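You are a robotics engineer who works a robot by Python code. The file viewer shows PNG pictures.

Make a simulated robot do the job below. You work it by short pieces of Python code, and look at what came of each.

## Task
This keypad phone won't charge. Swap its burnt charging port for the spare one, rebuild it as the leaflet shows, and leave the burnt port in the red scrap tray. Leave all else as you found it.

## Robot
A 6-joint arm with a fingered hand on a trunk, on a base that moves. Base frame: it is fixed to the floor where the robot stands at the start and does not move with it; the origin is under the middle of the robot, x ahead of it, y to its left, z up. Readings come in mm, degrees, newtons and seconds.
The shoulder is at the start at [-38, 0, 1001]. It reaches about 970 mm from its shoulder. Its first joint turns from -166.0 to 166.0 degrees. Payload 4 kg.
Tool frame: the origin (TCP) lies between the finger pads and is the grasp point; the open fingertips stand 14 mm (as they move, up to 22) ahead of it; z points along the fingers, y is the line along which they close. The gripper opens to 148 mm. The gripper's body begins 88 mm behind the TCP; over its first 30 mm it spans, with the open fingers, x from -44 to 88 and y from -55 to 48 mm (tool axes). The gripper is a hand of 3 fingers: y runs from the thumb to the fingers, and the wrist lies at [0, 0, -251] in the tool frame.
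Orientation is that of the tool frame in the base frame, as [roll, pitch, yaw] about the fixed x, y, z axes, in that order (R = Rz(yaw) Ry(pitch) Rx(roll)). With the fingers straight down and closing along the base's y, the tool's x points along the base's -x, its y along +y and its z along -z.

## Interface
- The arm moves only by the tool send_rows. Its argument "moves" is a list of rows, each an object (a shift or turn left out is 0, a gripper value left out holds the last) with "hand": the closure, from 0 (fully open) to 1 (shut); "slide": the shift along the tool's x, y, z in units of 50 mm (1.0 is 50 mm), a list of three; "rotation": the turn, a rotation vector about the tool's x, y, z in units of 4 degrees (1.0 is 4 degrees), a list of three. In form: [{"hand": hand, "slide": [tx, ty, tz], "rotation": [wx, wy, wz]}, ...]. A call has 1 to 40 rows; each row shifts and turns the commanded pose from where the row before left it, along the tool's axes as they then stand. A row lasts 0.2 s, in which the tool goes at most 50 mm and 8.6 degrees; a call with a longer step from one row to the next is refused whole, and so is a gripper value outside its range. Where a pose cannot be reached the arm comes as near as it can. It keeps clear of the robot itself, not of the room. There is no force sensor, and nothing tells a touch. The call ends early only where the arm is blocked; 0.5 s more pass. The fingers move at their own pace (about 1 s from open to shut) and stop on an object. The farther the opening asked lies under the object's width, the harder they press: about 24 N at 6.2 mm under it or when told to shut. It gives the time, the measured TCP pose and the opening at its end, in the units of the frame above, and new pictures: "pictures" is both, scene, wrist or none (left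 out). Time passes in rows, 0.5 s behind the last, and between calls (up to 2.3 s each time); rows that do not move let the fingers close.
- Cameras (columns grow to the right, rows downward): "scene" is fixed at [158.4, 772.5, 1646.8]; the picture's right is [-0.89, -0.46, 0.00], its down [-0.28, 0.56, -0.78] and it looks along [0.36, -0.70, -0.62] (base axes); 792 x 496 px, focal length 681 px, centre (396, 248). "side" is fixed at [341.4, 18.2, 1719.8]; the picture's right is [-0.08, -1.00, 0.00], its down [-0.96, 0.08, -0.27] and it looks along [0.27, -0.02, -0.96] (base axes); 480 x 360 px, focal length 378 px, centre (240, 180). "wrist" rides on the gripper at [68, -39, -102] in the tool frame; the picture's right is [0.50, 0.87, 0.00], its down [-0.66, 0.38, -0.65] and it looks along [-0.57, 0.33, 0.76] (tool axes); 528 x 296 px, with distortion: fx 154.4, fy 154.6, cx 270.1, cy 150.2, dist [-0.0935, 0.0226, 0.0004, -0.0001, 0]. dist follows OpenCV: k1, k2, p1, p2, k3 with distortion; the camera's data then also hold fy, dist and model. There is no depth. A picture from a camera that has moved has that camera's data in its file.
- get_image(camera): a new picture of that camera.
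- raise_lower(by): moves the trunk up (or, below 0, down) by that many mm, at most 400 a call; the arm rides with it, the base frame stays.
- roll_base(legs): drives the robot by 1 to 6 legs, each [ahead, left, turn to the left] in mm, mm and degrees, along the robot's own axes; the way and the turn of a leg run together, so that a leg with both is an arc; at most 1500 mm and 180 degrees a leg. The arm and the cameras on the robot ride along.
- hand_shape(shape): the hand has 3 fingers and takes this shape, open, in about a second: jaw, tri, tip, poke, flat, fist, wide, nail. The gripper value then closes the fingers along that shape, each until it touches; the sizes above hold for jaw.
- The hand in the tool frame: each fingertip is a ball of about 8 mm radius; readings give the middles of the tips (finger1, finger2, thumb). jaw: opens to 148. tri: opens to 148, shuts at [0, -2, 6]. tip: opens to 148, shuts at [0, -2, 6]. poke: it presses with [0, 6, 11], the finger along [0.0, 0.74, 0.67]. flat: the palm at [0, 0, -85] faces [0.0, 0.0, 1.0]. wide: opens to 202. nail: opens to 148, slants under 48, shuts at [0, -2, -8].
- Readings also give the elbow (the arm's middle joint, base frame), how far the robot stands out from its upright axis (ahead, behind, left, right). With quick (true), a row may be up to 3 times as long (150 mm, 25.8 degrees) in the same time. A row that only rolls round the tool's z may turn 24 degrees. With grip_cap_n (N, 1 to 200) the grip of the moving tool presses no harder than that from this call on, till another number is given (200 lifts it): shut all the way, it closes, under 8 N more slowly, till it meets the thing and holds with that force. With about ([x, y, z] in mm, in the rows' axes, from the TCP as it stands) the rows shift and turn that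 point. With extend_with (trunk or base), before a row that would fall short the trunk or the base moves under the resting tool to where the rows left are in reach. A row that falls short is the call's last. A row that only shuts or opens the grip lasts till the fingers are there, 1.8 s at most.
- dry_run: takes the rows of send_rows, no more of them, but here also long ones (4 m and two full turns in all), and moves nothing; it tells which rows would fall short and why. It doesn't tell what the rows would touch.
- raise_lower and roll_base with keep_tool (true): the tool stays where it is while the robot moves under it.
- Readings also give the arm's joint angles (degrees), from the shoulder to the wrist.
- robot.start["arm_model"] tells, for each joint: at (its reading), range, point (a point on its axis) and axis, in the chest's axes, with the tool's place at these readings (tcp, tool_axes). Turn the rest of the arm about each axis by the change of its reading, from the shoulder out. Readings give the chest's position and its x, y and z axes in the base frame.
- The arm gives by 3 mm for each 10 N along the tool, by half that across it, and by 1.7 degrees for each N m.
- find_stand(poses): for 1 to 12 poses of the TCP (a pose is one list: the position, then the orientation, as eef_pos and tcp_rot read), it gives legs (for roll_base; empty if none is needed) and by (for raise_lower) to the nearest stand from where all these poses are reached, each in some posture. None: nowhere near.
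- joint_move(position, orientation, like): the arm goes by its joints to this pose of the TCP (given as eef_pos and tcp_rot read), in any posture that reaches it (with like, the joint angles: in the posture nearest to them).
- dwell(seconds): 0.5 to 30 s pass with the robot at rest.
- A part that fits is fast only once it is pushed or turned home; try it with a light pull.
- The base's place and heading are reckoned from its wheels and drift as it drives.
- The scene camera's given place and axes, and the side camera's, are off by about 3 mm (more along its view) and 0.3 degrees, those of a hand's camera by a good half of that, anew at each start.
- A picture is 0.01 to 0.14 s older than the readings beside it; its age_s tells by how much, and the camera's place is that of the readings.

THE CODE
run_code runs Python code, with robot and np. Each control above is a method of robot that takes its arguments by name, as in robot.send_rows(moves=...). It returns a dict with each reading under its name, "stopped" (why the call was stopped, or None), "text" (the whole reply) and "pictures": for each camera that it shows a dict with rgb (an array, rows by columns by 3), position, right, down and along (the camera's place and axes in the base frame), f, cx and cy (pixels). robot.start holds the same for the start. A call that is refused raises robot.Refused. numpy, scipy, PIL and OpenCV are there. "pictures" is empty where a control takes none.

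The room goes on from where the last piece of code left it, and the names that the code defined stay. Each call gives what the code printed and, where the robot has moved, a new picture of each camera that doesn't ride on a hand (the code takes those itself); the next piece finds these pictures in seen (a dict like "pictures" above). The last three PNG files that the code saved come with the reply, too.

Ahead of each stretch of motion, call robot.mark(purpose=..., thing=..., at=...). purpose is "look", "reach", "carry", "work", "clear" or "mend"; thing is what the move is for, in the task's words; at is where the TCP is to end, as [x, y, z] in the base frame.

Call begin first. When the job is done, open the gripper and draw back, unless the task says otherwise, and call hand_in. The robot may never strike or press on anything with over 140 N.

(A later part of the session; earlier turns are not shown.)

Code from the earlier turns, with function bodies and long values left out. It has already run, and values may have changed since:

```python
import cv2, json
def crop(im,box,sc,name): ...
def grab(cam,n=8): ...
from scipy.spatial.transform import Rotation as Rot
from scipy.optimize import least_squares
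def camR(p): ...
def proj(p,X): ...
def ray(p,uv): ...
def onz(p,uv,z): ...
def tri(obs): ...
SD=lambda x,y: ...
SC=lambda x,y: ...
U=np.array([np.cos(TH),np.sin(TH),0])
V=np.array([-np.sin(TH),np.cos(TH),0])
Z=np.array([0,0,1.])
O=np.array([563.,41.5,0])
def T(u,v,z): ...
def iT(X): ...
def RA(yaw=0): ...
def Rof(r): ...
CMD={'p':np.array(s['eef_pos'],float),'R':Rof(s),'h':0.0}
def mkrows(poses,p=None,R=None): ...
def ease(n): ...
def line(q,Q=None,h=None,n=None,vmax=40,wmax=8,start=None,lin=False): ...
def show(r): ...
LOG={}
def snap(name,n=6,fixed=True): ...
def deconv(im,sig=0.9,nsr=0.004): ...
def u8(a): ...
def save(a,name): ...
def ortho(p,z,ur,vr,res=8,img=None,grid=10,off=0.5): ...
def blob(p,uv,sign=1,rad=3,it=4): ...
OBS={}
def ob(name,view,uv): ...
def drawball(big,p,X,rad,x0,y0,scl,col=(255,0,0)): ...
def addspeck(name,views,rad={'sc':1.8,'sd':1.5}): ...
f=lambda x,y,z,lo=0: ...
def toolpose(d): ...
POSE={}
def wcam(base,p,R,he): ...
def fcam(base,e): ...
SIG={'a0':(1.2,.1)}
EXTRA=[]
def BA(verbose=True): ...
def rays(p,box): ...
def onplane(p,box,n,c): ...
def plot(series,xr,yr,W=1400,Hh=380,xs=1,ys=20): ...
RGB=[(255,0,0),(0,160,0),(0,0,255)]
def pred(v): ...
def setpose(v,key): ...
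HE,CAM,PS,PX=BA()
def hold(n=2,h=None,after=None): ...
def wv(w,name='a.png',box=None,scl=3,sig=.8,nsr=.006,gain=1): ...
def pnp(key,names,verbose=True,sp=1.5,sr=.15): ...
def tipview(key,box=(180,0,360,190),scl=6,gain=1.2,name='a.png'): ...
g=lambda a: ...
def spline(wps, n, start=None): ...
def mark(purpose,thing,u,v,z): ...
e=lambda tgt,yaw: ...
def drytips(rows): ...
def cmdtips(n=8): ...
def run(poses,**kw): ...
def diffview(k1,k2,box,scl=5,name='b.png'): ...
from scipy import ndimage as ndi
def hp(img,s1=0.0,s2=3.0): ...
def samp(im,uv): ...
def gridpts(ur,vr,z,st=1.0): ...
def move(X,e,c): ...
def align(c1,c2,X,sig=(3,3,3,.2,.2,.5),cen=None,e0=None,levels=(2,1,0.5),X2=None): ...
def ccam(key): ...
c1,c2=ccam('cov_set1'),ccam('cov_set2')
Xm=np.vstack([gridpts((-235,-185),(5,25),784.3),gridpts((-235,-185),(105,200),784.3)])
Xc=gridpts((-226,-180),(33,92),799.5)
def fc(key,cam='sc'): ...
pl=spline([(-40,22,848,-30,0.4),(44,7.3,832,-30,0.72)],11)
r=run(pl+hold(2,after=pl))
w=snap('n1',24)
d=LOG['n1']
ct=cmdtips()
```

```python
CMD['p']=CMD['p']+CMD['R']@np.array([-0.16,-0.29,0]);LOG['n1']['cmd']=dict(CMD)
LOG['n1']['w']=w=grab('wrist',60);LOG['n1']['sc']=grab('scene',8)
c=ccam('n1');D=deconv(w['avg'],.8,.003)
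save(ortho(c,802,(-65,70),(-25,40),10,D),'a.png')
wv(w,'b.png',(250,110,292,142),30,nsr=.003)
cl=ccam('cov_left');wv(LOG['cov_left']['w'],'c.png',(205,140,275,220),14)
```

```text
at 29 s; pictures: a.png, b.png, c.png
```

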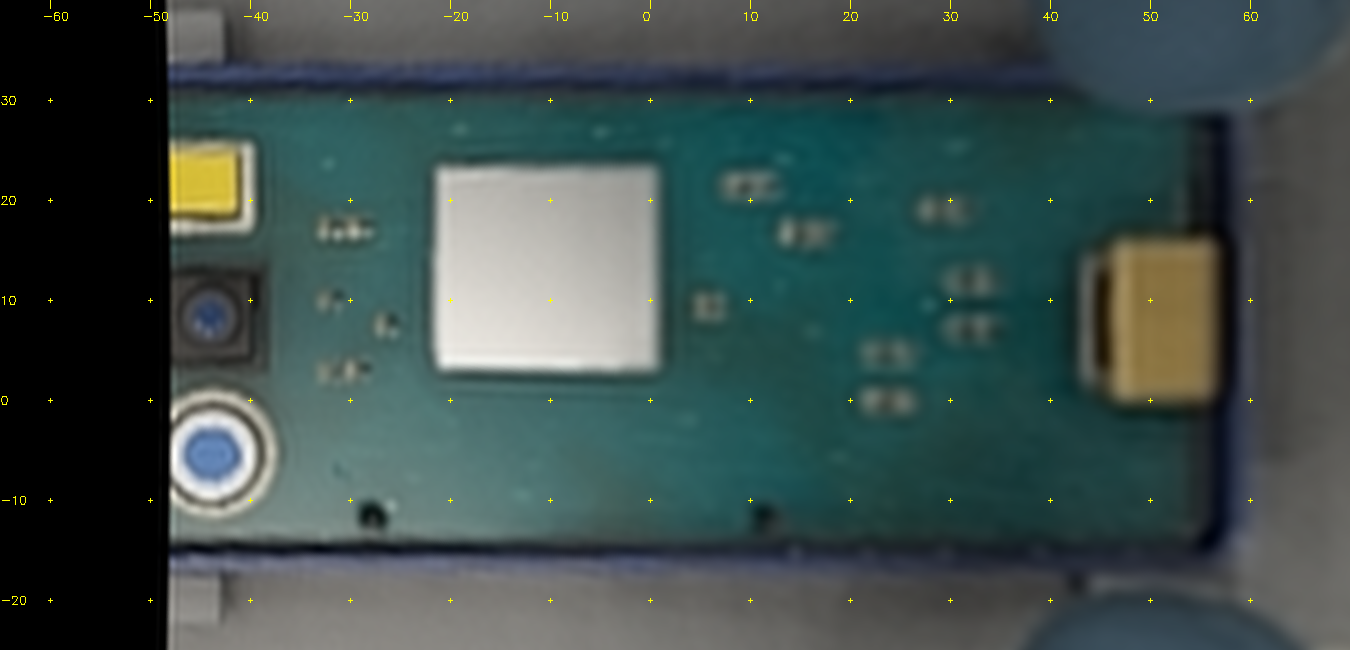

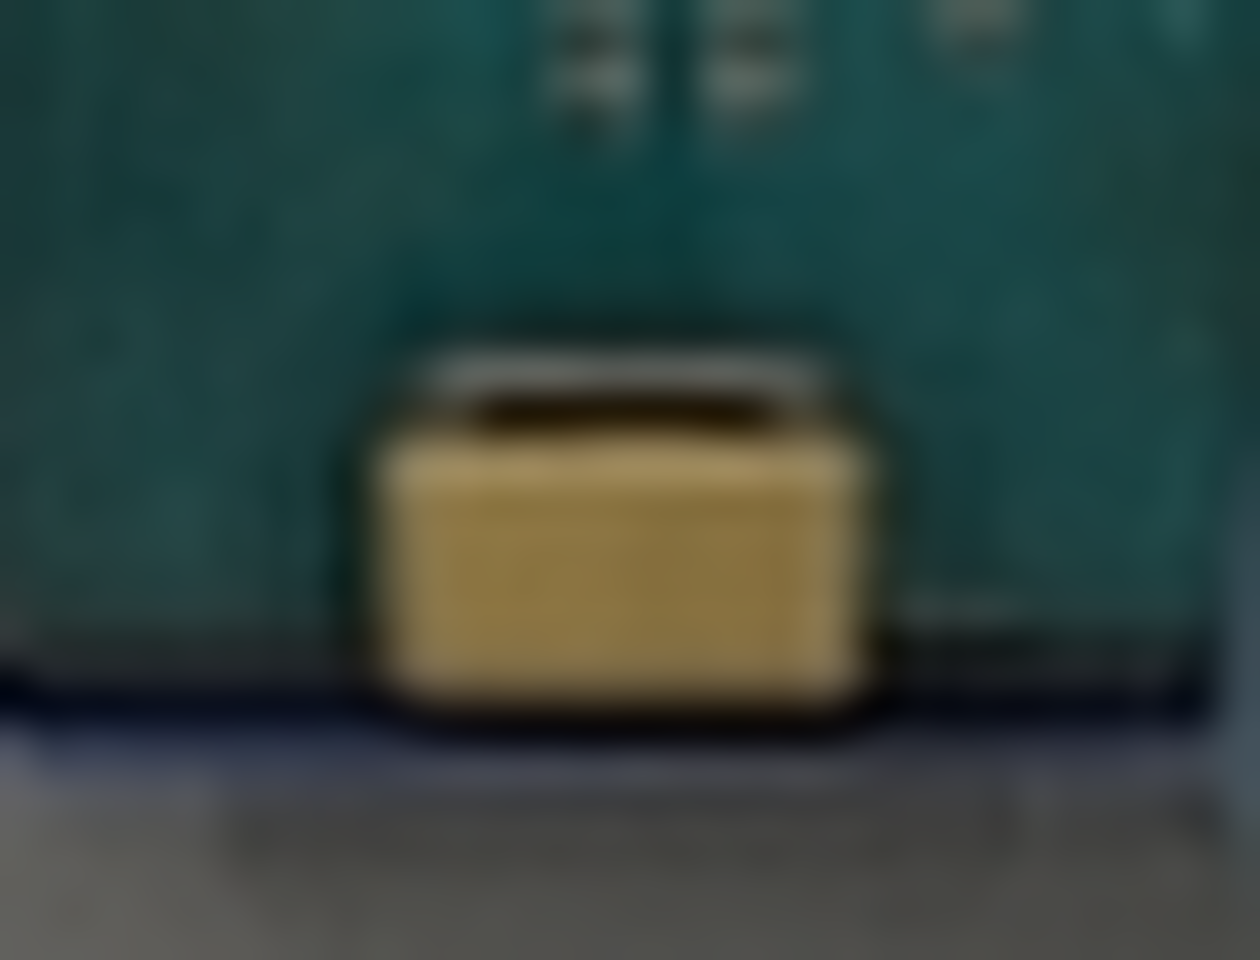

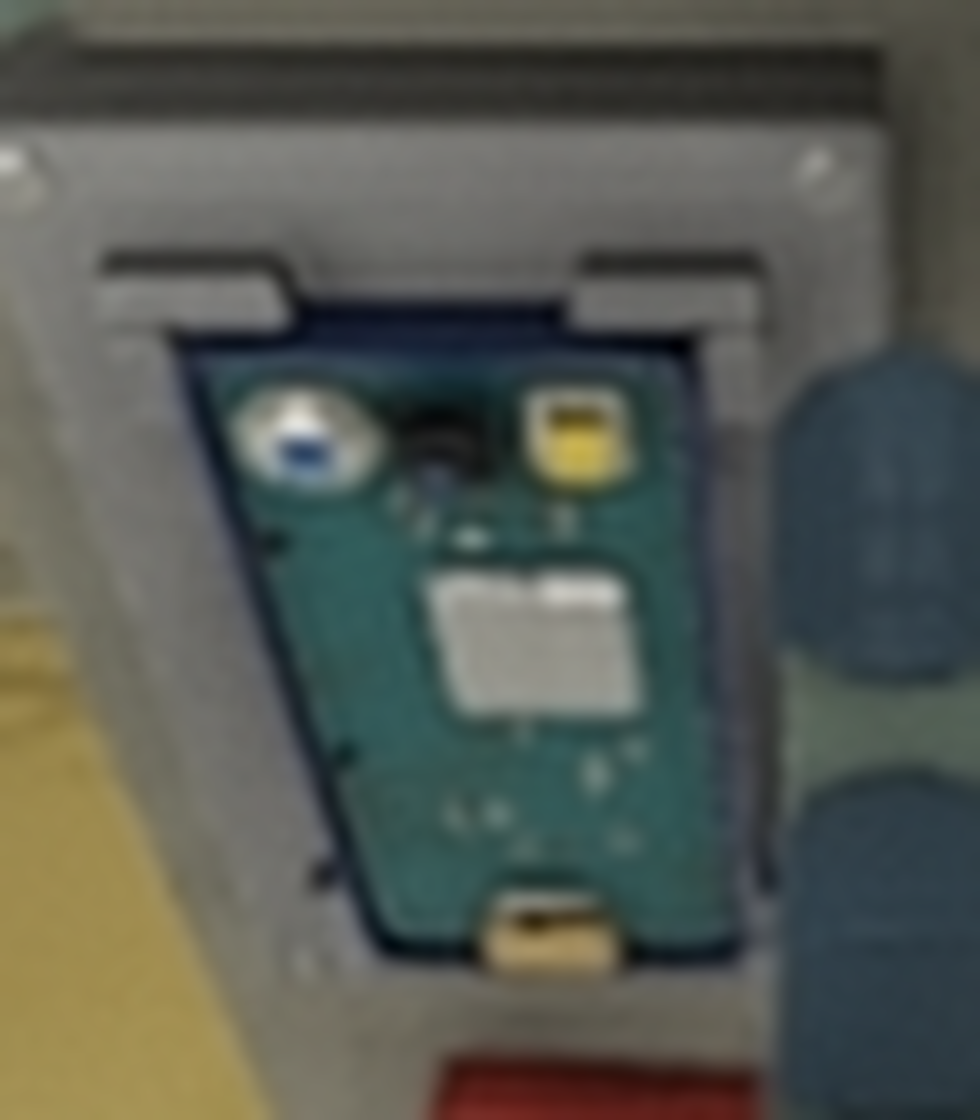

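```python
def edges_row(img,y,x0,x1,ch=lambda a:a[...,2]-a[...,0]):
    g=ch(img[y-1:y+2].mean(0))[x0:x1];dg=np.diff(g);out=[]
    for sgn in (1,-1):
        i=np.argmax(sgn*dg);lo,hi=max(0,i-2),min(len(dg),i+3);wt=np.clip(sgn*dg[lo:hi],0,None);out.append(x0+1+(wt*np.arange(lo,hi)).sum()/wt.sum())
    return out
for key,ys in (('start',(196,200,216,236)),('a2',(182,187,210,232)),('a4',(180,185,206,232)),('cov_left',(174,180,204,228)),('n1',(175,181,186))):
    print(key,[(y,np.round(np.mean(e),2),np.round(abs(e[1]-e[0]),1)) for y in ys for e in [edges_row(LOG[key]['w']['avg'],y,254,285)]])
cT=wcam(w,np.zeros(3),np.eye(3),HE);a150=np.array([-np.cos(np.pi/6),.5,0])
print([proj(cT,a150*r_+[0,0,z_]) for r_,z_ in ((82,6),(52,6),(45,6),(28,-8),(55,-50),(-17,-80))])
wv(LOG['n1']['w'],'a.png',(120,90,420,296),5)
```

```text
start [(196, np.float64(269.52), np.float64(16.8)), (200, np.float64(269.4), np.float64(18.2)), (216, np.float64(269.5), np.float64(16.8)), (236, np.float64(269.6), np.float64(21.2))]
a2 [(182, np.float64(269.1), np.float64(17.7)), (187, np.float64(269.11), np.float64(17.9)), (210, np.float64(269.32), np.float64(17.0)), (232, np.float64(269.16), np.float64(20.0))]
a4 [(180, np.float64(269.2), np.float64(17.9)), (185, np.float64(269.13), np.float64(18.3)), (206, np.float64(269.34), np.float64(16.9)), (232, np.float64(269.49), np.float64(19.3))]
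cov_left [(174, np.float64(269.65), np.float64(18.5)), (180, np.float64(269.74), np.float64(18.8)), (204, np.float64(270.09), np.float64(17.7)), (228, np.float64(269.08), np.float64(20.1))]
n1 [(175, np.float64(268.93), np.float64(22.0)), (181, np.float64(268.95), np.float64(21.6)), (186, np.float64(268.97), np.float64(18.4))]
[array([269.83, 191.68]), array([269.82, 175.83]), array([269.82, 171.55]), array([269.83, 170.76]), array([269.9, 229.3]), array([270.02, 233.26])]
at 29 s; pictures: a.png
```

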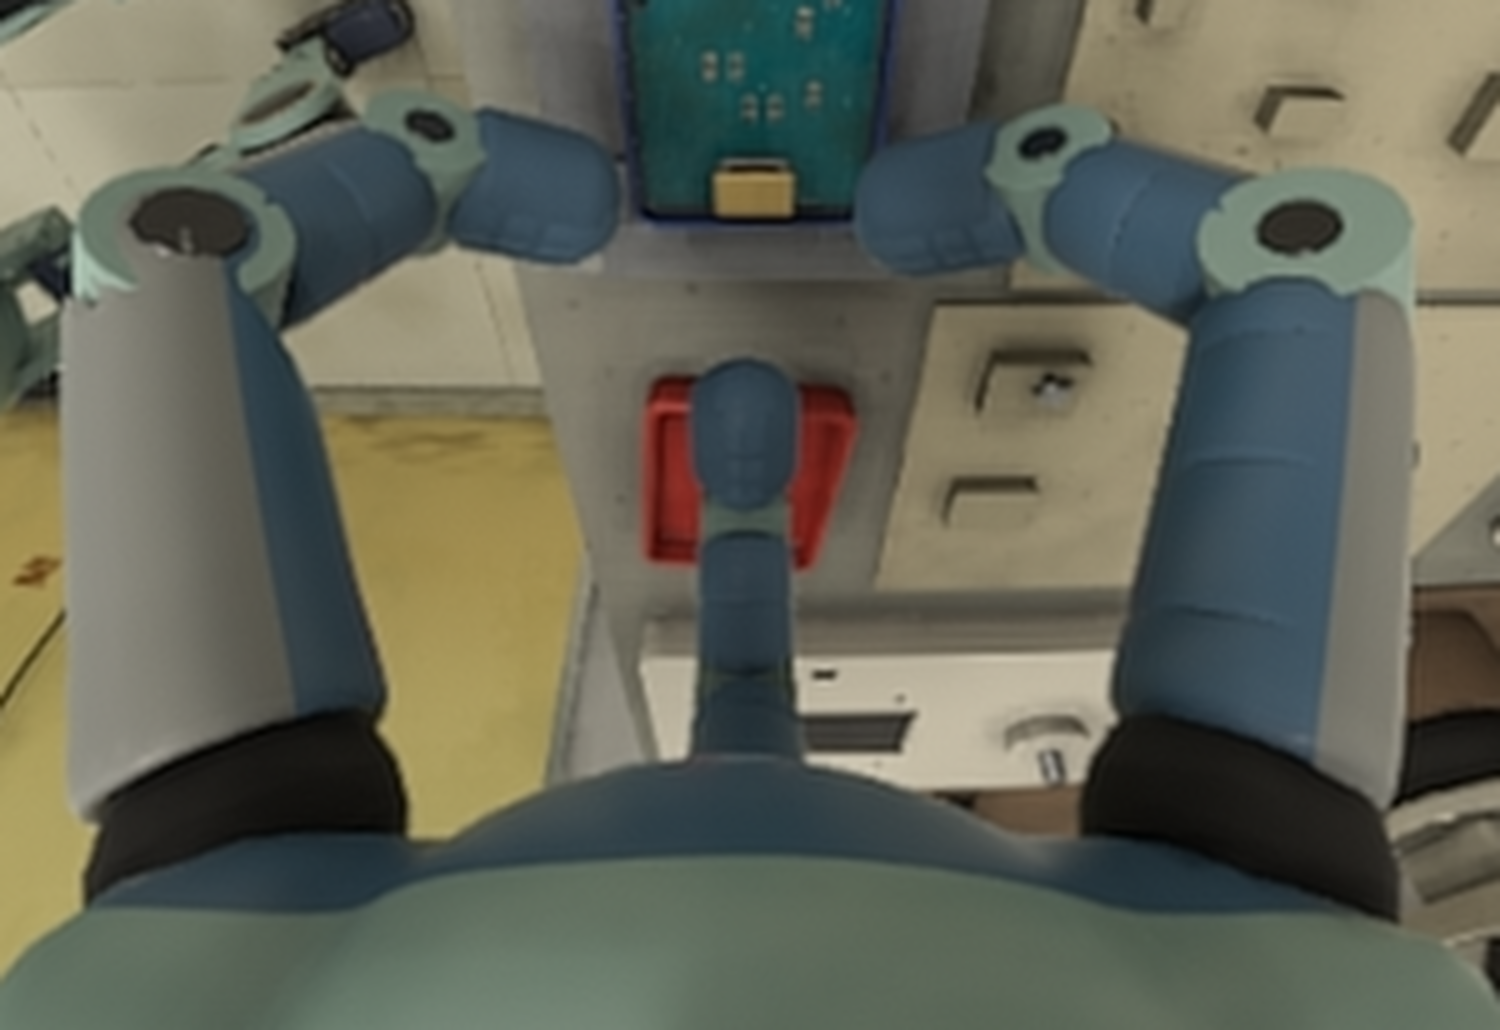

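```python
def symres(he,cams,ps,X):
    c=wcam(w,np.zeros(3),np.eye(3),he)
    return np.array([(proj(c,a150*52+[0,0,6])[0]-269.2)/.2,(proj(c,a150*55+[0,0,-50])[0]-269.3)/.2,(proj(c,a150*-17+[0,0,-80])[0]-268.9)/.6])
EXTRA[:]=[symres]
for v,k in (('c2','c2'),('cl','cov_left'),('n1','n1'),('cp','cov_pre'),('s0','cov_set1')): setpose(v,k);SIG[v]=(.6,.1)
SIG['cl']=(1,.15);SIG['s0']=(1.5,.2)
VC={v:pred(v) for v in POSE}
scb=fc('cov_left');sdb=fc('cov_left','sd')
def add(name,X,views,sg,radmm,lo=1.8):
    for v in views:
        c={'sc':scb,'sd':sdb}.get(v) or VC[v];uv=proj(c,X);rad=max(lo,radmm*c['f']/np.linalg.norm(X-c['position']))
        b=blob(c,uv,sg,rad,8);ob(name,v,b);print(name,v,np.round(b-uv,1),end='; ')
    print()
add('b1',T(-27.3,-12,802),['n1','cl','sc'],-1,2.6);add('b2',T(12,-12,802),['n1','cl','sc'],-1,2.6)
add('mot',T(-43,-5.5,805),['n1','cl','sc','sd'],-1,3.6)
add('s1',PX['s1'],['cl','cp'],1,3.5);add('s4',PX['s4'],['cp'],1,4);add('s2',PX['s2'],['c2'],1,3.5);add('s3',PX['s3'],['c2','cp'],1,3.5)
add('hole',PX['hole'],['cp'],-1,4.6)
for k in ('m1','m2','m3','m4'): add(k,PX[k],['cl'],-1,2.5,2.3)
add('m1',PX['m1'],['s0'],-1,2.5,2.3);add('m2',PX['m2'],['s0','cp'],-1,2.5,2.3);add('h1',PX['h1'],['n1','c2','cp'],-1,5,2.5)
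add('t3',T(-19.8,155.5,784.3)+V*3.7,['c2','sc'],-1,2.2,2)
HE,CAM,PS,PX=BA()
```

```text
b1 n1 [ 0.4 -0.5]; b1 cl [-0.8 -0.1]; b1 sc [ 0.5 -0.3]; 
b2 n1 [-1.4 -0.3]; b2 cl [-0.7 -0.2]; b2 sc [ 0.7 -0.1]; 
mot n1 [ 0.5 -0.5]; mot cl [-2.8  5.2]; mot sc [0.4 0.1]; mot sd [ 0.5 -0.2]; 
s1 cl [ 0.7 -1.3]; s1 cp [0.8 0.3]; 
s4 cp [1.  0.5]; 
s2 c2 [0.3 0. ]; 
s3 c2 [-0.1  0.1]; s3 cp [0.2 0.2]; 
hole cp [0.6 0.3]; 
m1 cl [ 1.8 -1.9]; 
m2 cl [ 1.7 -1.9]; 
m3 cl [ 1.7 -1.6]; 
m4 cl [ 0.7 -1.5]; 
m1 s0 [ 2.  -1.6]; 
m2 s0 [ 1.6 -1.4]; m2 cp [0.1 0.7]; 
h1 n1 [0.2 0. ]; h1 c2 [-0.2  0.1]; h1 cp [0.1 0.2]; 
t3 c2 [0.4 2.3]; t3 sc [2.4 4.7]; 
cost 108.31362532017971 he [-0.49 -0.1   0.19 -0.01 -0.2  -0.06  0.04] +- [0.64 0.44 1.57 0.11 0.09 0.1  0.23]
sc [-1.16 -0.95 -1.61  0.13  0.28 -0.07] sd [ 1.12 -0.36  1.91  0.03 -0.31 -0.18]
a0 [ 0.44 -0.54 -0.23 -0.04 -0.01 -0.03]
a1 [-0.13 -0.28  0.3  -0.04 -0.01 -0.08]
a2 [ 0.38  0.53 -0.15  0.07 -0.06 -0.11]
a4 [ 0.25 -0.11  0.27 -0.   -0.05  0.02]
c2 [ 0.17  0.03 -0.72 -0.04  0.07  0.09]
cl [-0.46 -1.07  0.37 -0.03  0.01 -0.07]
n1 [-0.95  0.36 -0.05  0.02 -0.01  0.17]
cp [-0.12  0.2   0.    0.04 -0.01  0.01]
s0 [-0.23 -0.99  0.18 -0.02 -0.   -0.02]
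s1 [-69.56  44.99 795.11] [0.42 0.69 1.75] {'a1': [0.3, 0.1], 'a2': [0.3, 0.3], 'sd': [-0.1, -0.1], 'sc': [0.2, 0.0], 'a4': [-0.2, -0.3], 'cl': [-0.1, 0.1], 'cp': [-0.1, 0.1]}
s2 [ 74.97  45.24 795.17] [0.32 0.63 1.75] {'a1': [-0.2, 0.1], 'a2': [-0.1, -0.5], 'sd': [0.5, -0.4], 'sc': [-0.2, -0.4], 'a4': [0.0, -0.3], 'c2': [0.0, 0.1]}
s3 [ 73.65 -29.48 795.15] [0.38 0.62 1.75] {'a1': [0.0, -0.2], 'a2': [-0.0, -0.2], 'sd': [-0.1, 0.0], 'sc': [0.1, -0.2], 'a0': [-0.1, -0.0], 'a4': [-0.1, 0.2], 'c2': [0.1, -0.1], 'cp': [0.1, 0.0]}
s4 [-69.58 -28.08 795.15] [0.41 0.73 1.75] {'a1': [-0.1, 0.2], 'a2': [-0.1, -0.1], 'sd': [0.3, -0.1], 'a4': [0.0, -0.1], 'cp': [-0.0, -0.1]}
hole [-42.26   8.95 812.75] [0.37 0.67 1.77] {'a1': [0.1, -0.0], 'a2': [-0.0, 0.0], 'sd': [0.1, 0.2], 'sc': [-0.2, 0.2], 'a4': [-0.1, 0.0], 'cp': [0.1, 0.0]}
m1 [-159.79  202.57  784.34] [0.86 0.86 1.77] {'a2': [0.1, -0.1], 'a1': [0.1, 0.1], 'sc': [-0.1, 0.1], 'sd': [-0.0, 0.3], 'a4': [-0.1, 0.1], 'cl': [0.1, -0.1], 's0': [-0.1, 0.0]}
m2 [-138.06  205.41  784.3 ] [0.83 0.83 1.77] {'a2': [-0.1, 0.0], 'a1': [-0.2, -0.0], 'sc': [0.2, 0.2], 'sd': [0.0, 0.0], 'a4': [0.2, 0.0], 'cl': [-0.1, 0.1], 's0': [0.1, -0.0], 'cp': [0.0, -0.1]}
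m3 [-131.17  225.25  784.34] [0.89 0.86 1.77] {'a2': [-0.0, 0.0], 'sc': [0.1, 0.1], 'sd': [0.1, -0.1], 'cl': [0.0, -0.0]}
m4 [-106.33   26.33  784.33] [0.45 0.76 1.77] {'a2': [0.0, 0.0], 'a1': [-0.0, -0.2], 'sc': [-0.1, 0.2], 'sd': [-0.1, 0.2], 'a4': [0.1, 0.2], 'cl': [-0.1, 0.0]}
m5 [-153.24   39.54  784.33] [0.61 0.86 1.77] {'a1': [-0.0, -0.0], 'sc': [-0.1, 0.0]}
h1 [284.47  37.37 800.09] [0.54 0.76 1.82] {'a0': [0.1, -0.0], 'a1': [-0.1, 0.0], 'a2': [0.1, 0.1], 'sc': [0.1, 0.3], 'sd': [-0.0, 0.1], 'a4': [0.2, 0.1], 'n1': [0.0, -0.0], 'c2': [0.1, 0.1], 'cp': [-0.1, -0.1]}
h2 [311.06  72.63 800.03] [0.68 0.87 1.91] {'a0': [-0.0, 0.0], 'a1': [-0.0, -0.0], 'sc': [-0.0, 0.1]}
h3 [420.63  36.97 800.07] [0.94 1.02 2.15] {'a0': [-0.1, 0.0], 'sc': [0.0, 0.1], 'sd': [-0.0, 0.1]}
h4 [394.95  72.05 799.55] [0.84 0.98 1.97] {'a0': [0.0, -0.0], 'a1': [0.0, 0.0]}
b1 [-26.97 -12.11 803.52] [0.44 0.74 1.79] {'n1': [-0.0, -0.0], 'cl': [0.0, 0.0], 'sc': [0.0, 0.1]}
b2 [ 11.86 -13.22 803.54] [0.45 0.76 1.85] {'n1': [0.3, 0.0], 'cl': [-0.6, 0.1], 'sc': [0.1, 0.3]}
mot [-41.9   -5.11 814.44] [0.45 0.75 1.78] {'n1': [-0.3, 0.0], 'cl': [1.3, -0.2], 'sc': [0.2, -4.0], 'sd': [-0.5, -0.3]}
t3 [-18.96 154.04 790.52] [1.68 1.46 2.68] {'c2': [-0.1, -0.1], 'sc': [-0.2, -5.5]}
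at 29 s; pictures: none, as the robot has not moved
```

```python
del OBS['t3'];OBS['mot']['cl']=np.array([205+307/14,140+454/14]); OBS['b2'].pop('cl')
HE,CAM,PS,PX=BA(False)
for k in ('s1','s2','s3','s4','hole','b1','b2','mot','m4'): print(k,iT(PX[k]))
for v in ('n1','c2','cl','cp'): print(v,iT(PS[v][0])-iT(POSE[v][0]),iT(PS[v][0])-iT(LOG[{'cl':'cov_left','cp':'cov_pre'}.get(v,v)]['cmd']['p']))
scb=fc('cov_left');sdb=fc('cov_left','sd')
outs=[]
for z in (805.5,807):
    outs.append(np.hstack([ortho(c_,z,(38,62),(-6,22),15,im,grid=2 if 0 else 5) for c_,im in ((CAM['n1'],deconv(LOG['n1']['w']['avg'],.75,.005)),(CAM['cl'],deconv(LOG['cov_left']['w']['avg'],.75)),(scb,None),(sdb,None))]))
save(np.vstack(outs),'a.png')
```

```text
cost 38.14891059894592 he [-0.33 -0.16  0.18 -0.06 -0.21 -0.06  0.09] +- [0.62 0.43 1.56 0.11 0.09 0.1  0.22]
sc [-2.44 -0.89 -1.89  0.15  0.22 -0.03] sd [ 1.47  0.31  1.41  0.02 -0.27 -0.14]
s1 [-69.88  44.75 794.79]
s2 [ 74.88  45.18 794.85]
s3 [ 73.53 -29.71 794.82]
s4 [-69.86 -28.39 794.83]
hole [-42.52   8.73 812.41]
b1 [-27.05 -11.5  802.88]
b2 [ 11.86 -12.75 803.11]
mot [-42.65  -4.87 804.32]
m4 [-106.66   26.04  784.06]
n1 [ 0.22 -0.36 -0.09] [ 0.41 -0.55 -0.13]
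c2 [-0.27  0.09 -0.32] [-0.36  0.01  0.02]
cl [ 1.24 -0.44  0.2 ] [ 1.03 -0.35  0.08]
cp [-0.2  -0.3  -0.11] [-0.34 -0.17 -0.04]
at 29 s; pictures: a.png
```

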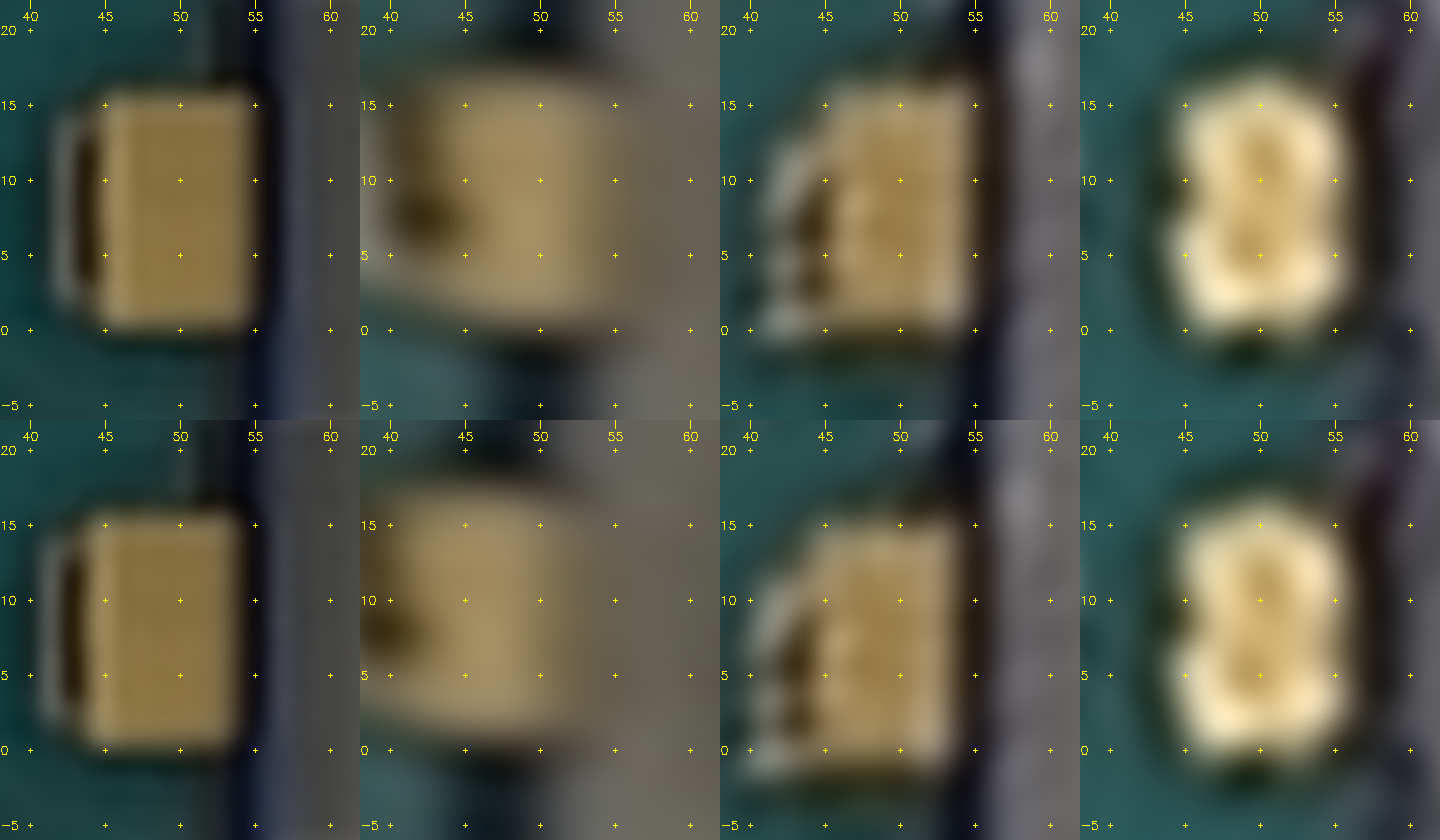

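```python
def prof(c,z,axis,rng,other,img=None,st=.2):
    img=c['avg'] if img is None else img
    a=np.arange(rng[0],rng[1],st);b=np.arange(other[0],other[1],.5);aa,bb=np.meshgrid(a,b)
    X=T(0,0,z)+(aa[...,None]*U+bb[...,None]*V if axis=='u' else aa[...,None]*V+bb[...,None]*U)
    q=(proj(c,X)-.5).astype(np.float32);return a,cv2.remap(img.astype(np.float32),q[...,0],q[...,1],cv2.INTER_CUBIC).mean(0)
Dn=deconv(LOG['n1']['w']['avg'],.7,.005);Dl=deconv(LOG['cov_left']['w']['avg'],.7)
ims=[]
for c_,im in ((CAM['n1'],Dn),(scb,None),(sdb,None)):
    row=[]
    for ax,rng,oth in (('v',(-26,-10),(-20,8)),('v',(24,40),(-25,30)),('u',(50,66),(-10,-2))):
        a,pr=prof(c_,803.5,ax,rng,oth,im);row.append(plot([(a,pr[:,k],RGB[k]) for k in range(3)],rng,(0,150),W=520,Hh=300,xs=2))
    ims.append(np.hstack(row))
save(np.vstack(ims),'a.png')
# board height: the small parts seen from the wrist against the scene and the far wrist view
Xb=gridpts((4,38),(-6,25),802,.7)
for z in (800,801,802,803):
    Xb[:,2]=z
    print(z,[align(CAM['n1'],c_,Xb,sig=(3,3,.01,.01,.01,.01),levels=(1.5,1))[:2] for c_ in (scb,CAM['cl'])])
```

```text
800 [(array([ 1.53,  1.19, -0.  ,  0.  ,  0.01, -0.  ]), 0.487), (array([ 5.64, -0.97, -0.  ,  0.  ,  0.01,  0.  ]), 0.274)]
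801 [(array([ 1.13,  0.45, -0.  ,  0.  ,  0.  , -0.  ]), 0.498), (array([ 3.83, -0.39, -0.  ,  0.  ,  0.01,  0.  ]), 0.281)]
802 [(array([ 0.71, -0.33,  0.  ,  0.  ,  0.  , -0.  ]), 0.507), (array([ 1.91,  0.27, -0.  ,  0.  ,  0.01,  0.  ]), 0.292)]
803 [(array([ 0.38, -1.03, -0.  ,  0.  ,  0.  , -0.  ]), 0.514), (array([ 0.17,  0.77, -0.  ,  0.  ,  0.01,  0.  ]), 0.305)]
at 29 s; pictures: a.png
```

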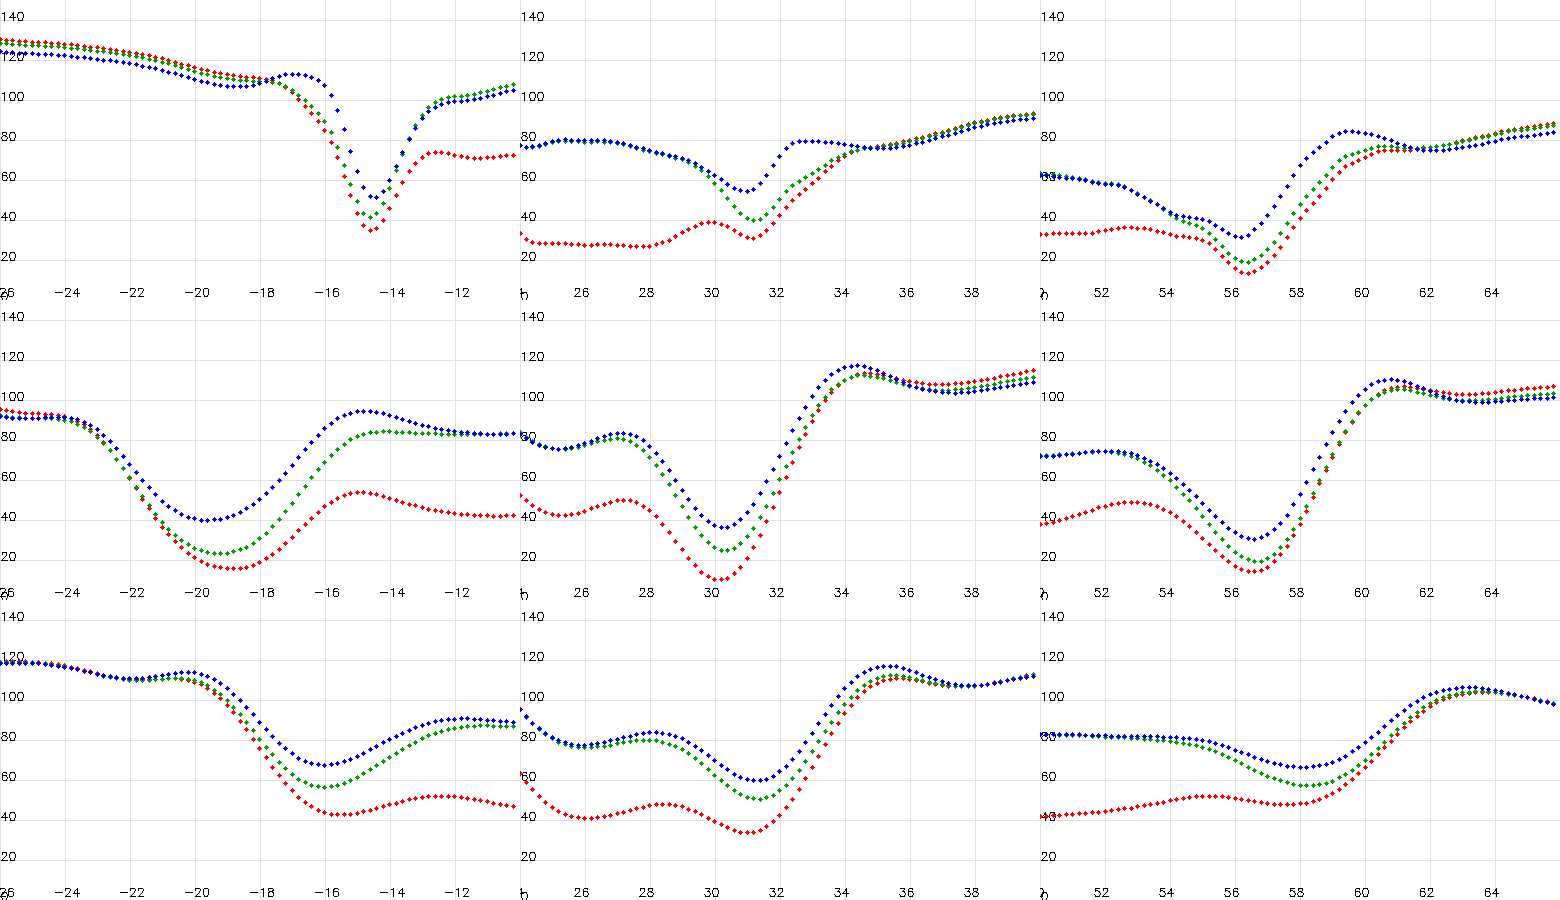

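```python
BR=np.array([49.6,8.5])
mark('reach','brass bracket over the charging port',49.6,9,803)
pl=spline([(48.5,8.8,819,-6,0.79),(49.6,9,811,0,0.8)],7)
r=run(pl+hold(2,after=pl))
w=snap('n2',30);d=LOG['n2']
XB=np.vstack([gridpts((-36,-23),(-14,28),802,.8),gridpts((3,18),(-14,12),802,.8),gridpts((-23,3),(0,26),803.3,.8)])
def locate(key,X=None,ref=None,sig=(2,2,2,.15,.15,.2),verbose=True):
    """true tool pose of a picture from the board's look in the reference view"""
    d=LOG[key];c=ccam(key);p,R=d['cmd']['p'],d['cmd']['R']
    e,ncc,sg=align(CAM['n1'] if ref is None else LOG[ref]['cam'],c,XB if X is None else X,sig=sig,cen=p)
    Q=Rot.from_rotvec(e[3]*U+e[4]*V+e[5]*Z,degrees=True).as_matrix()
    d['p']=p-Q.T@(e[0]*U+e[1]*V+e[2]*Z);d['R']=Q.T@R;d['cam']=wcam(d['w'],d['p'],d['R'],HE)
    if verbose: print(key,'true',iT(d['p']),'minus cmd',iT(d['p'])-iT(p),'rot',-e[3:],ncc,sg[:3])
    return d['cam']
c=locate('n2')
tipview('n2',(215,85,325,185),11); crop(d['sc']['rgb'],(360,275,440,340),15,'c.png')
save(ortho(c,805.2,(30,70),(-10,30),15,deconv(w['avg'],.75),grid=5),'b.png')
```

```text
t 31.1 T [ 50.19   8.97 811.1 ] err [ 0.59 -0.03  0.1 ] rot err [-0.  0.  0.] w 29.2 tips [[18.5, 10.8, -7.9], [-19.3, 11.8, -7.9], [-0.1, -23.0, -7.4]] stop None
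n2 true [ 49.24   8.38 811.95] minus cmd [-0.36 -0.62  0.95] rot [-2.05 -0.27 -0.04] 0.919 [0.04 0.08 0.26]
at 31 s; pictures: scene, side, a.png, c.png, b.png
```

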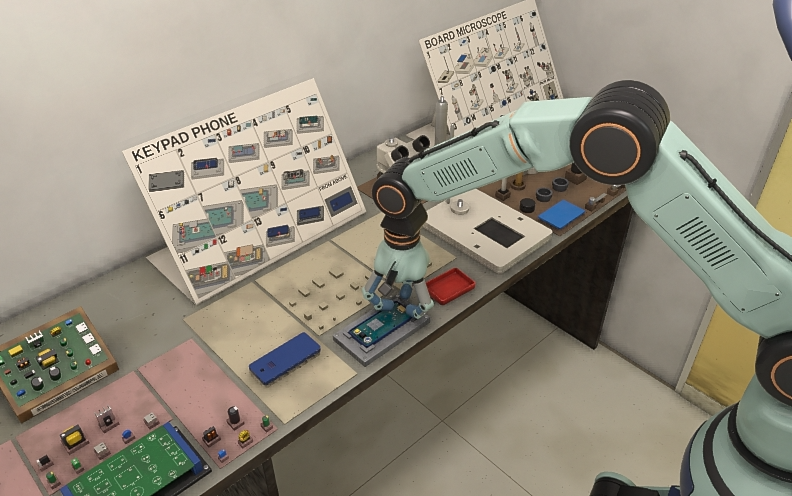

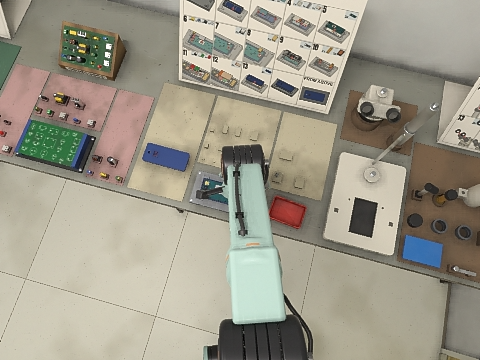

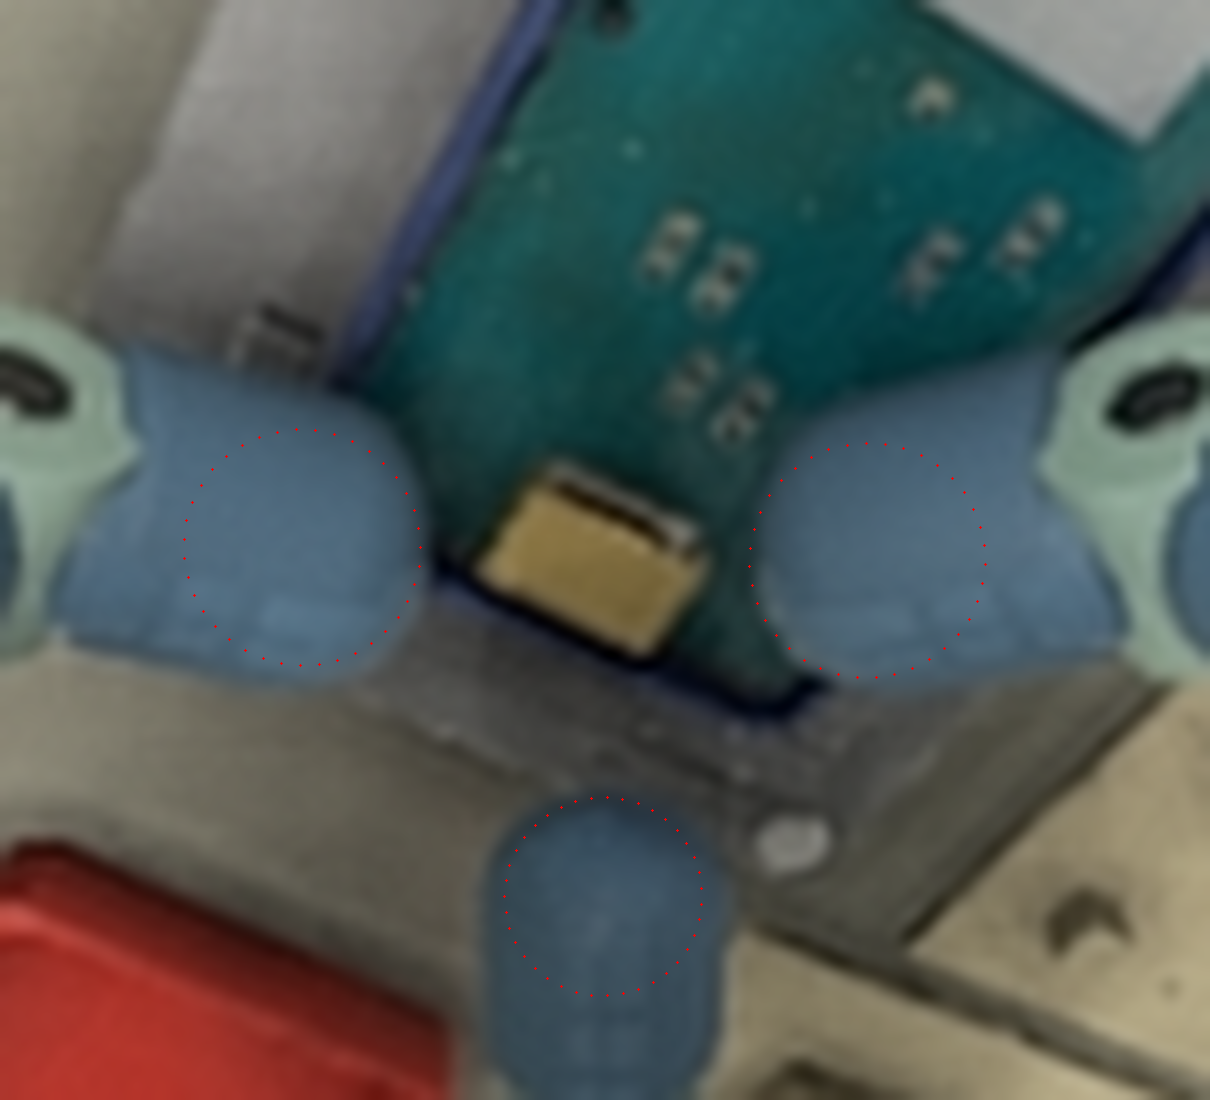

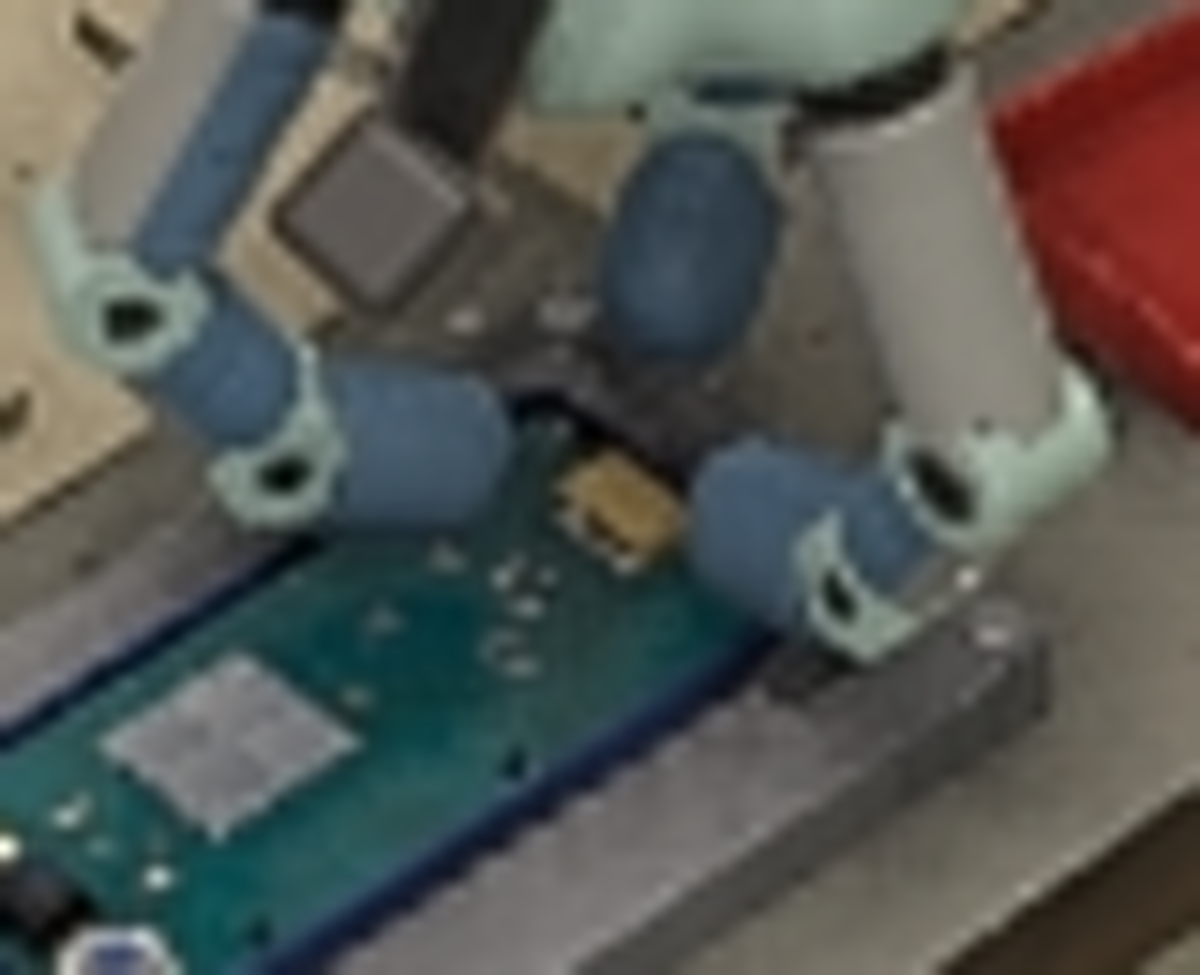

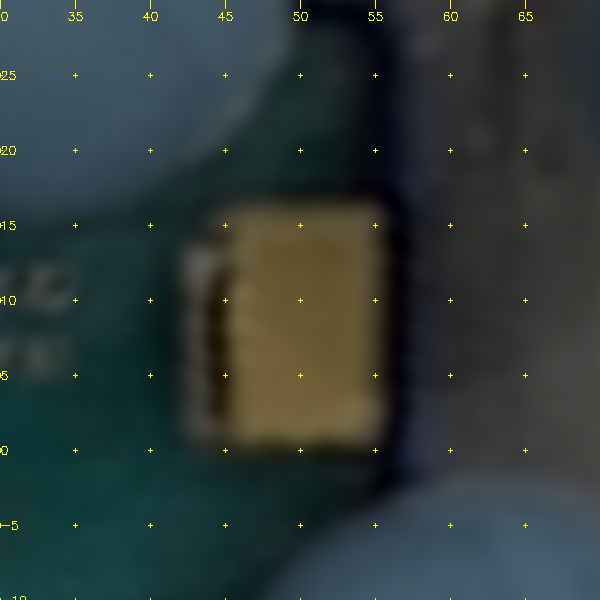

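```python
XB=np.vstack([gridpts((-48,-23),(-16,32),802.5,.8),gridpts((3,20),(-14,12),802,.8),gridpts((-23,3),(0,26),803.3,.8)])
SG=(2,2,2,.005,.005,.02)
c=locate('n2',sig=SG);c=locate('n2',sig=SG) 
def rel(k1,k2,X=None,sig=(2,2,2,.01,.01,.02)):
    """how far the hand really is from its command in k2, taking k1 as exact"""
    e,ncc,sg=align(ccam(k1),ccam(k2),XB if X is None else X,sig=sig,cen=LOG[k2]['cmd']['p'],levels=(1,.5)); print(k2,'vs',k1,'hand minus cmd',-e,ncc); return -e
def tipshift(k1,k2,boxes):
    out=[]
    for (x0,y0,x1,y1) in boxes:
        a=hp(LOG[k1]['w']['avg'],.5,4);b=hp(LOG[k2]['w']['avg'],.5,4);ys,xs=np.mgrid[y0:y1,x0:x1];q=np.c_[xs.ravel()+.5,ys.ravel()+.5];A=samp(a,q)
        so=least_squares(lambda e:(samp(b,q+e)-A).ravel()/.03,[0.01,0.01],loss='soft_l1',diff_step=None,jac=lambda e:np.stack([(samp(b,q+e+h)-samp(b,q+e-h)).ravel()/.03/.4 for h in np.eye(2)*.2],1));out.append(np.round(so.x,2))
    return out
JB=[(208,112,226,128),(312,113,330,130),(260,178,279,196)]
for i,z in enumerate((807.5,804.5)):
    pl=line(T(49.6,9,z),n=2); r=run(pl+hold(1,after=pl))
    k='n3_%d'%i;w=snap(k,12,False);e=rel('n2',k);print(tipshift('n2',k,JB))
    if e[2]>.5: break
tipview(k,(205,85,335,200),10)
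```

```text
n2 true [ 49.38   8.61 811.45] minus cmd [-0.22 -0.39  0.45] rot [ 0.  -0.   0.5] 0.844 [0.01 0.04 0.05]
n2 true [ 49.38   8.61 811.45] minus cmd [-0.22 -0.39  0.45] rot [ 0.  -0.   0.5] 0.844 [0.01 0.04 0.05]
t 31.8 T [ 48.48   9.   806.4 ] err [-1.12 -0.   -1.1 ] rot err [-0.  0.  0.] w 29.5 tips [[18.5, 10.8, -7.9], [-20.5, 12.2, -8.1], [-0.1, -23.0, -7.4]] stop None
n3_0 vs n2 hand minus cmd [ 0.06 -0.11  0.22 -0.   -0.   -0.02] 0.987
[array([-0.14,  0.06]), array([ 0.19, -0.11]), array([-0.52,  0.54])]
t 32.5 T [ 48.88   9.35 805.5 ] err [-0.72  0.35  1.  ] rot err [-0.  0.  0.] w 29.5 tips [[18.5, 10.8, -7.9], [-20.5, 12.2, -8.1], [-0.1, -23.0, -7.4]] stop None
n3_1 vs n2 hand minus cmd [ 0.67  0.51  0.36  0.   -0.   -0.03] 0.98
[array([-0.14,  0.06]), array([ 0.21, -0.15]), array([-0.47,  0.57])]
at 33 s; pictures: scene, side, a.png
```

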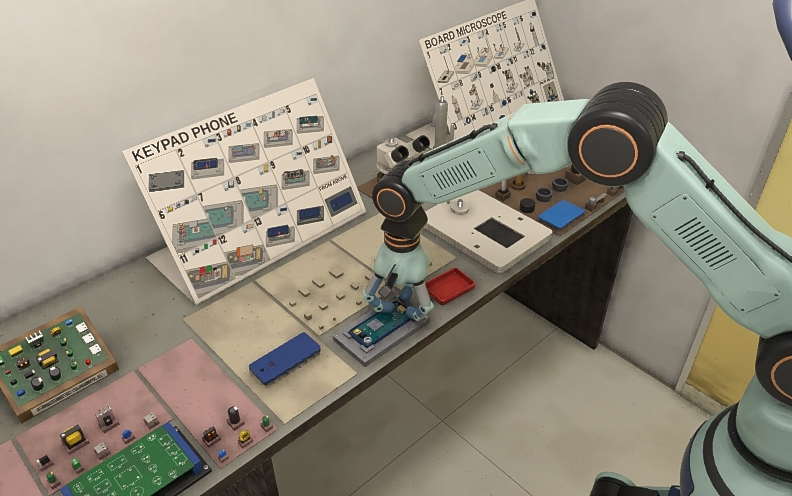

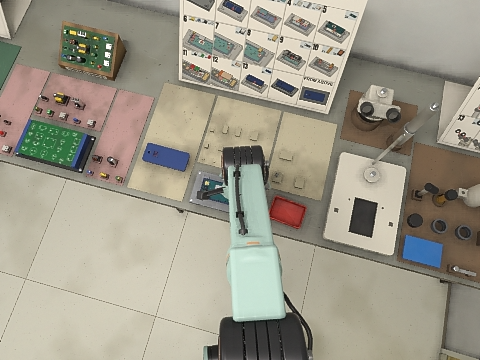

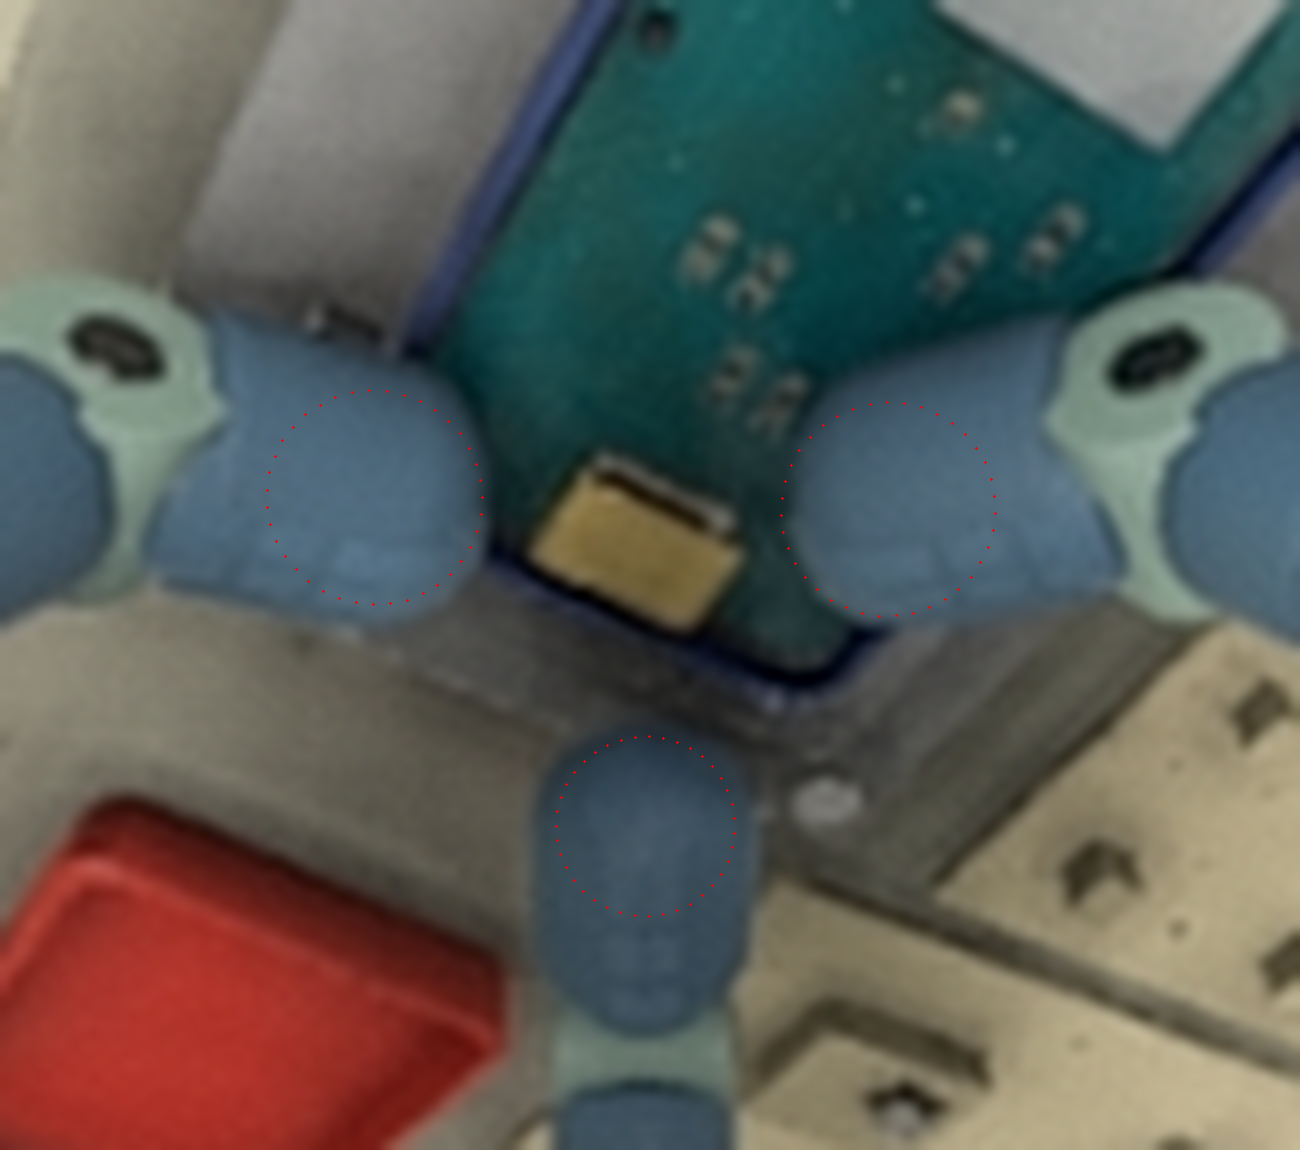

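```python
pl=line(T(49.6,9,802),n=2); r=run(pl+hold(1,after=pl))
k='n4';w=snap(k,12);e=rel('n3_1',k);print(tipshift('n3_1',k,JB));c=locate(k,sig=SG)
tipview(k,(205,85,335,200),10);crop(LOG[k]['sc']['rgb'],(360,275,440,340),15,'c.png')
```

```text
t 33.2 T [ 49.88   8.64 802.  ] err [ 0.28 -0.36  0.  ] rot err [-0.  0.  0.] w 29.5 tips [[18.5, 10.8, -7.9], [-20.5, 12.2, -8.1], [-0.1, -23.0, -7.4]] stop None
n4 vs n3_1 hand minus cmd [-0.24 -0.23 -0.3  -0.   -0.    0.05] 0.986
[array([-0.  ,  0.01]), array([ 0.02, -0.  ]), array([0.07, 0.03])]
n4 true [ 49.8    8.86 802.25] minus cmd [ 0.2  -0.14  0.25] rot [ 0.   -0.    0.43] 0.819 [0.01 0.04 0.05]
at 33 s; pictures: scene, side, a.png, c.png
```

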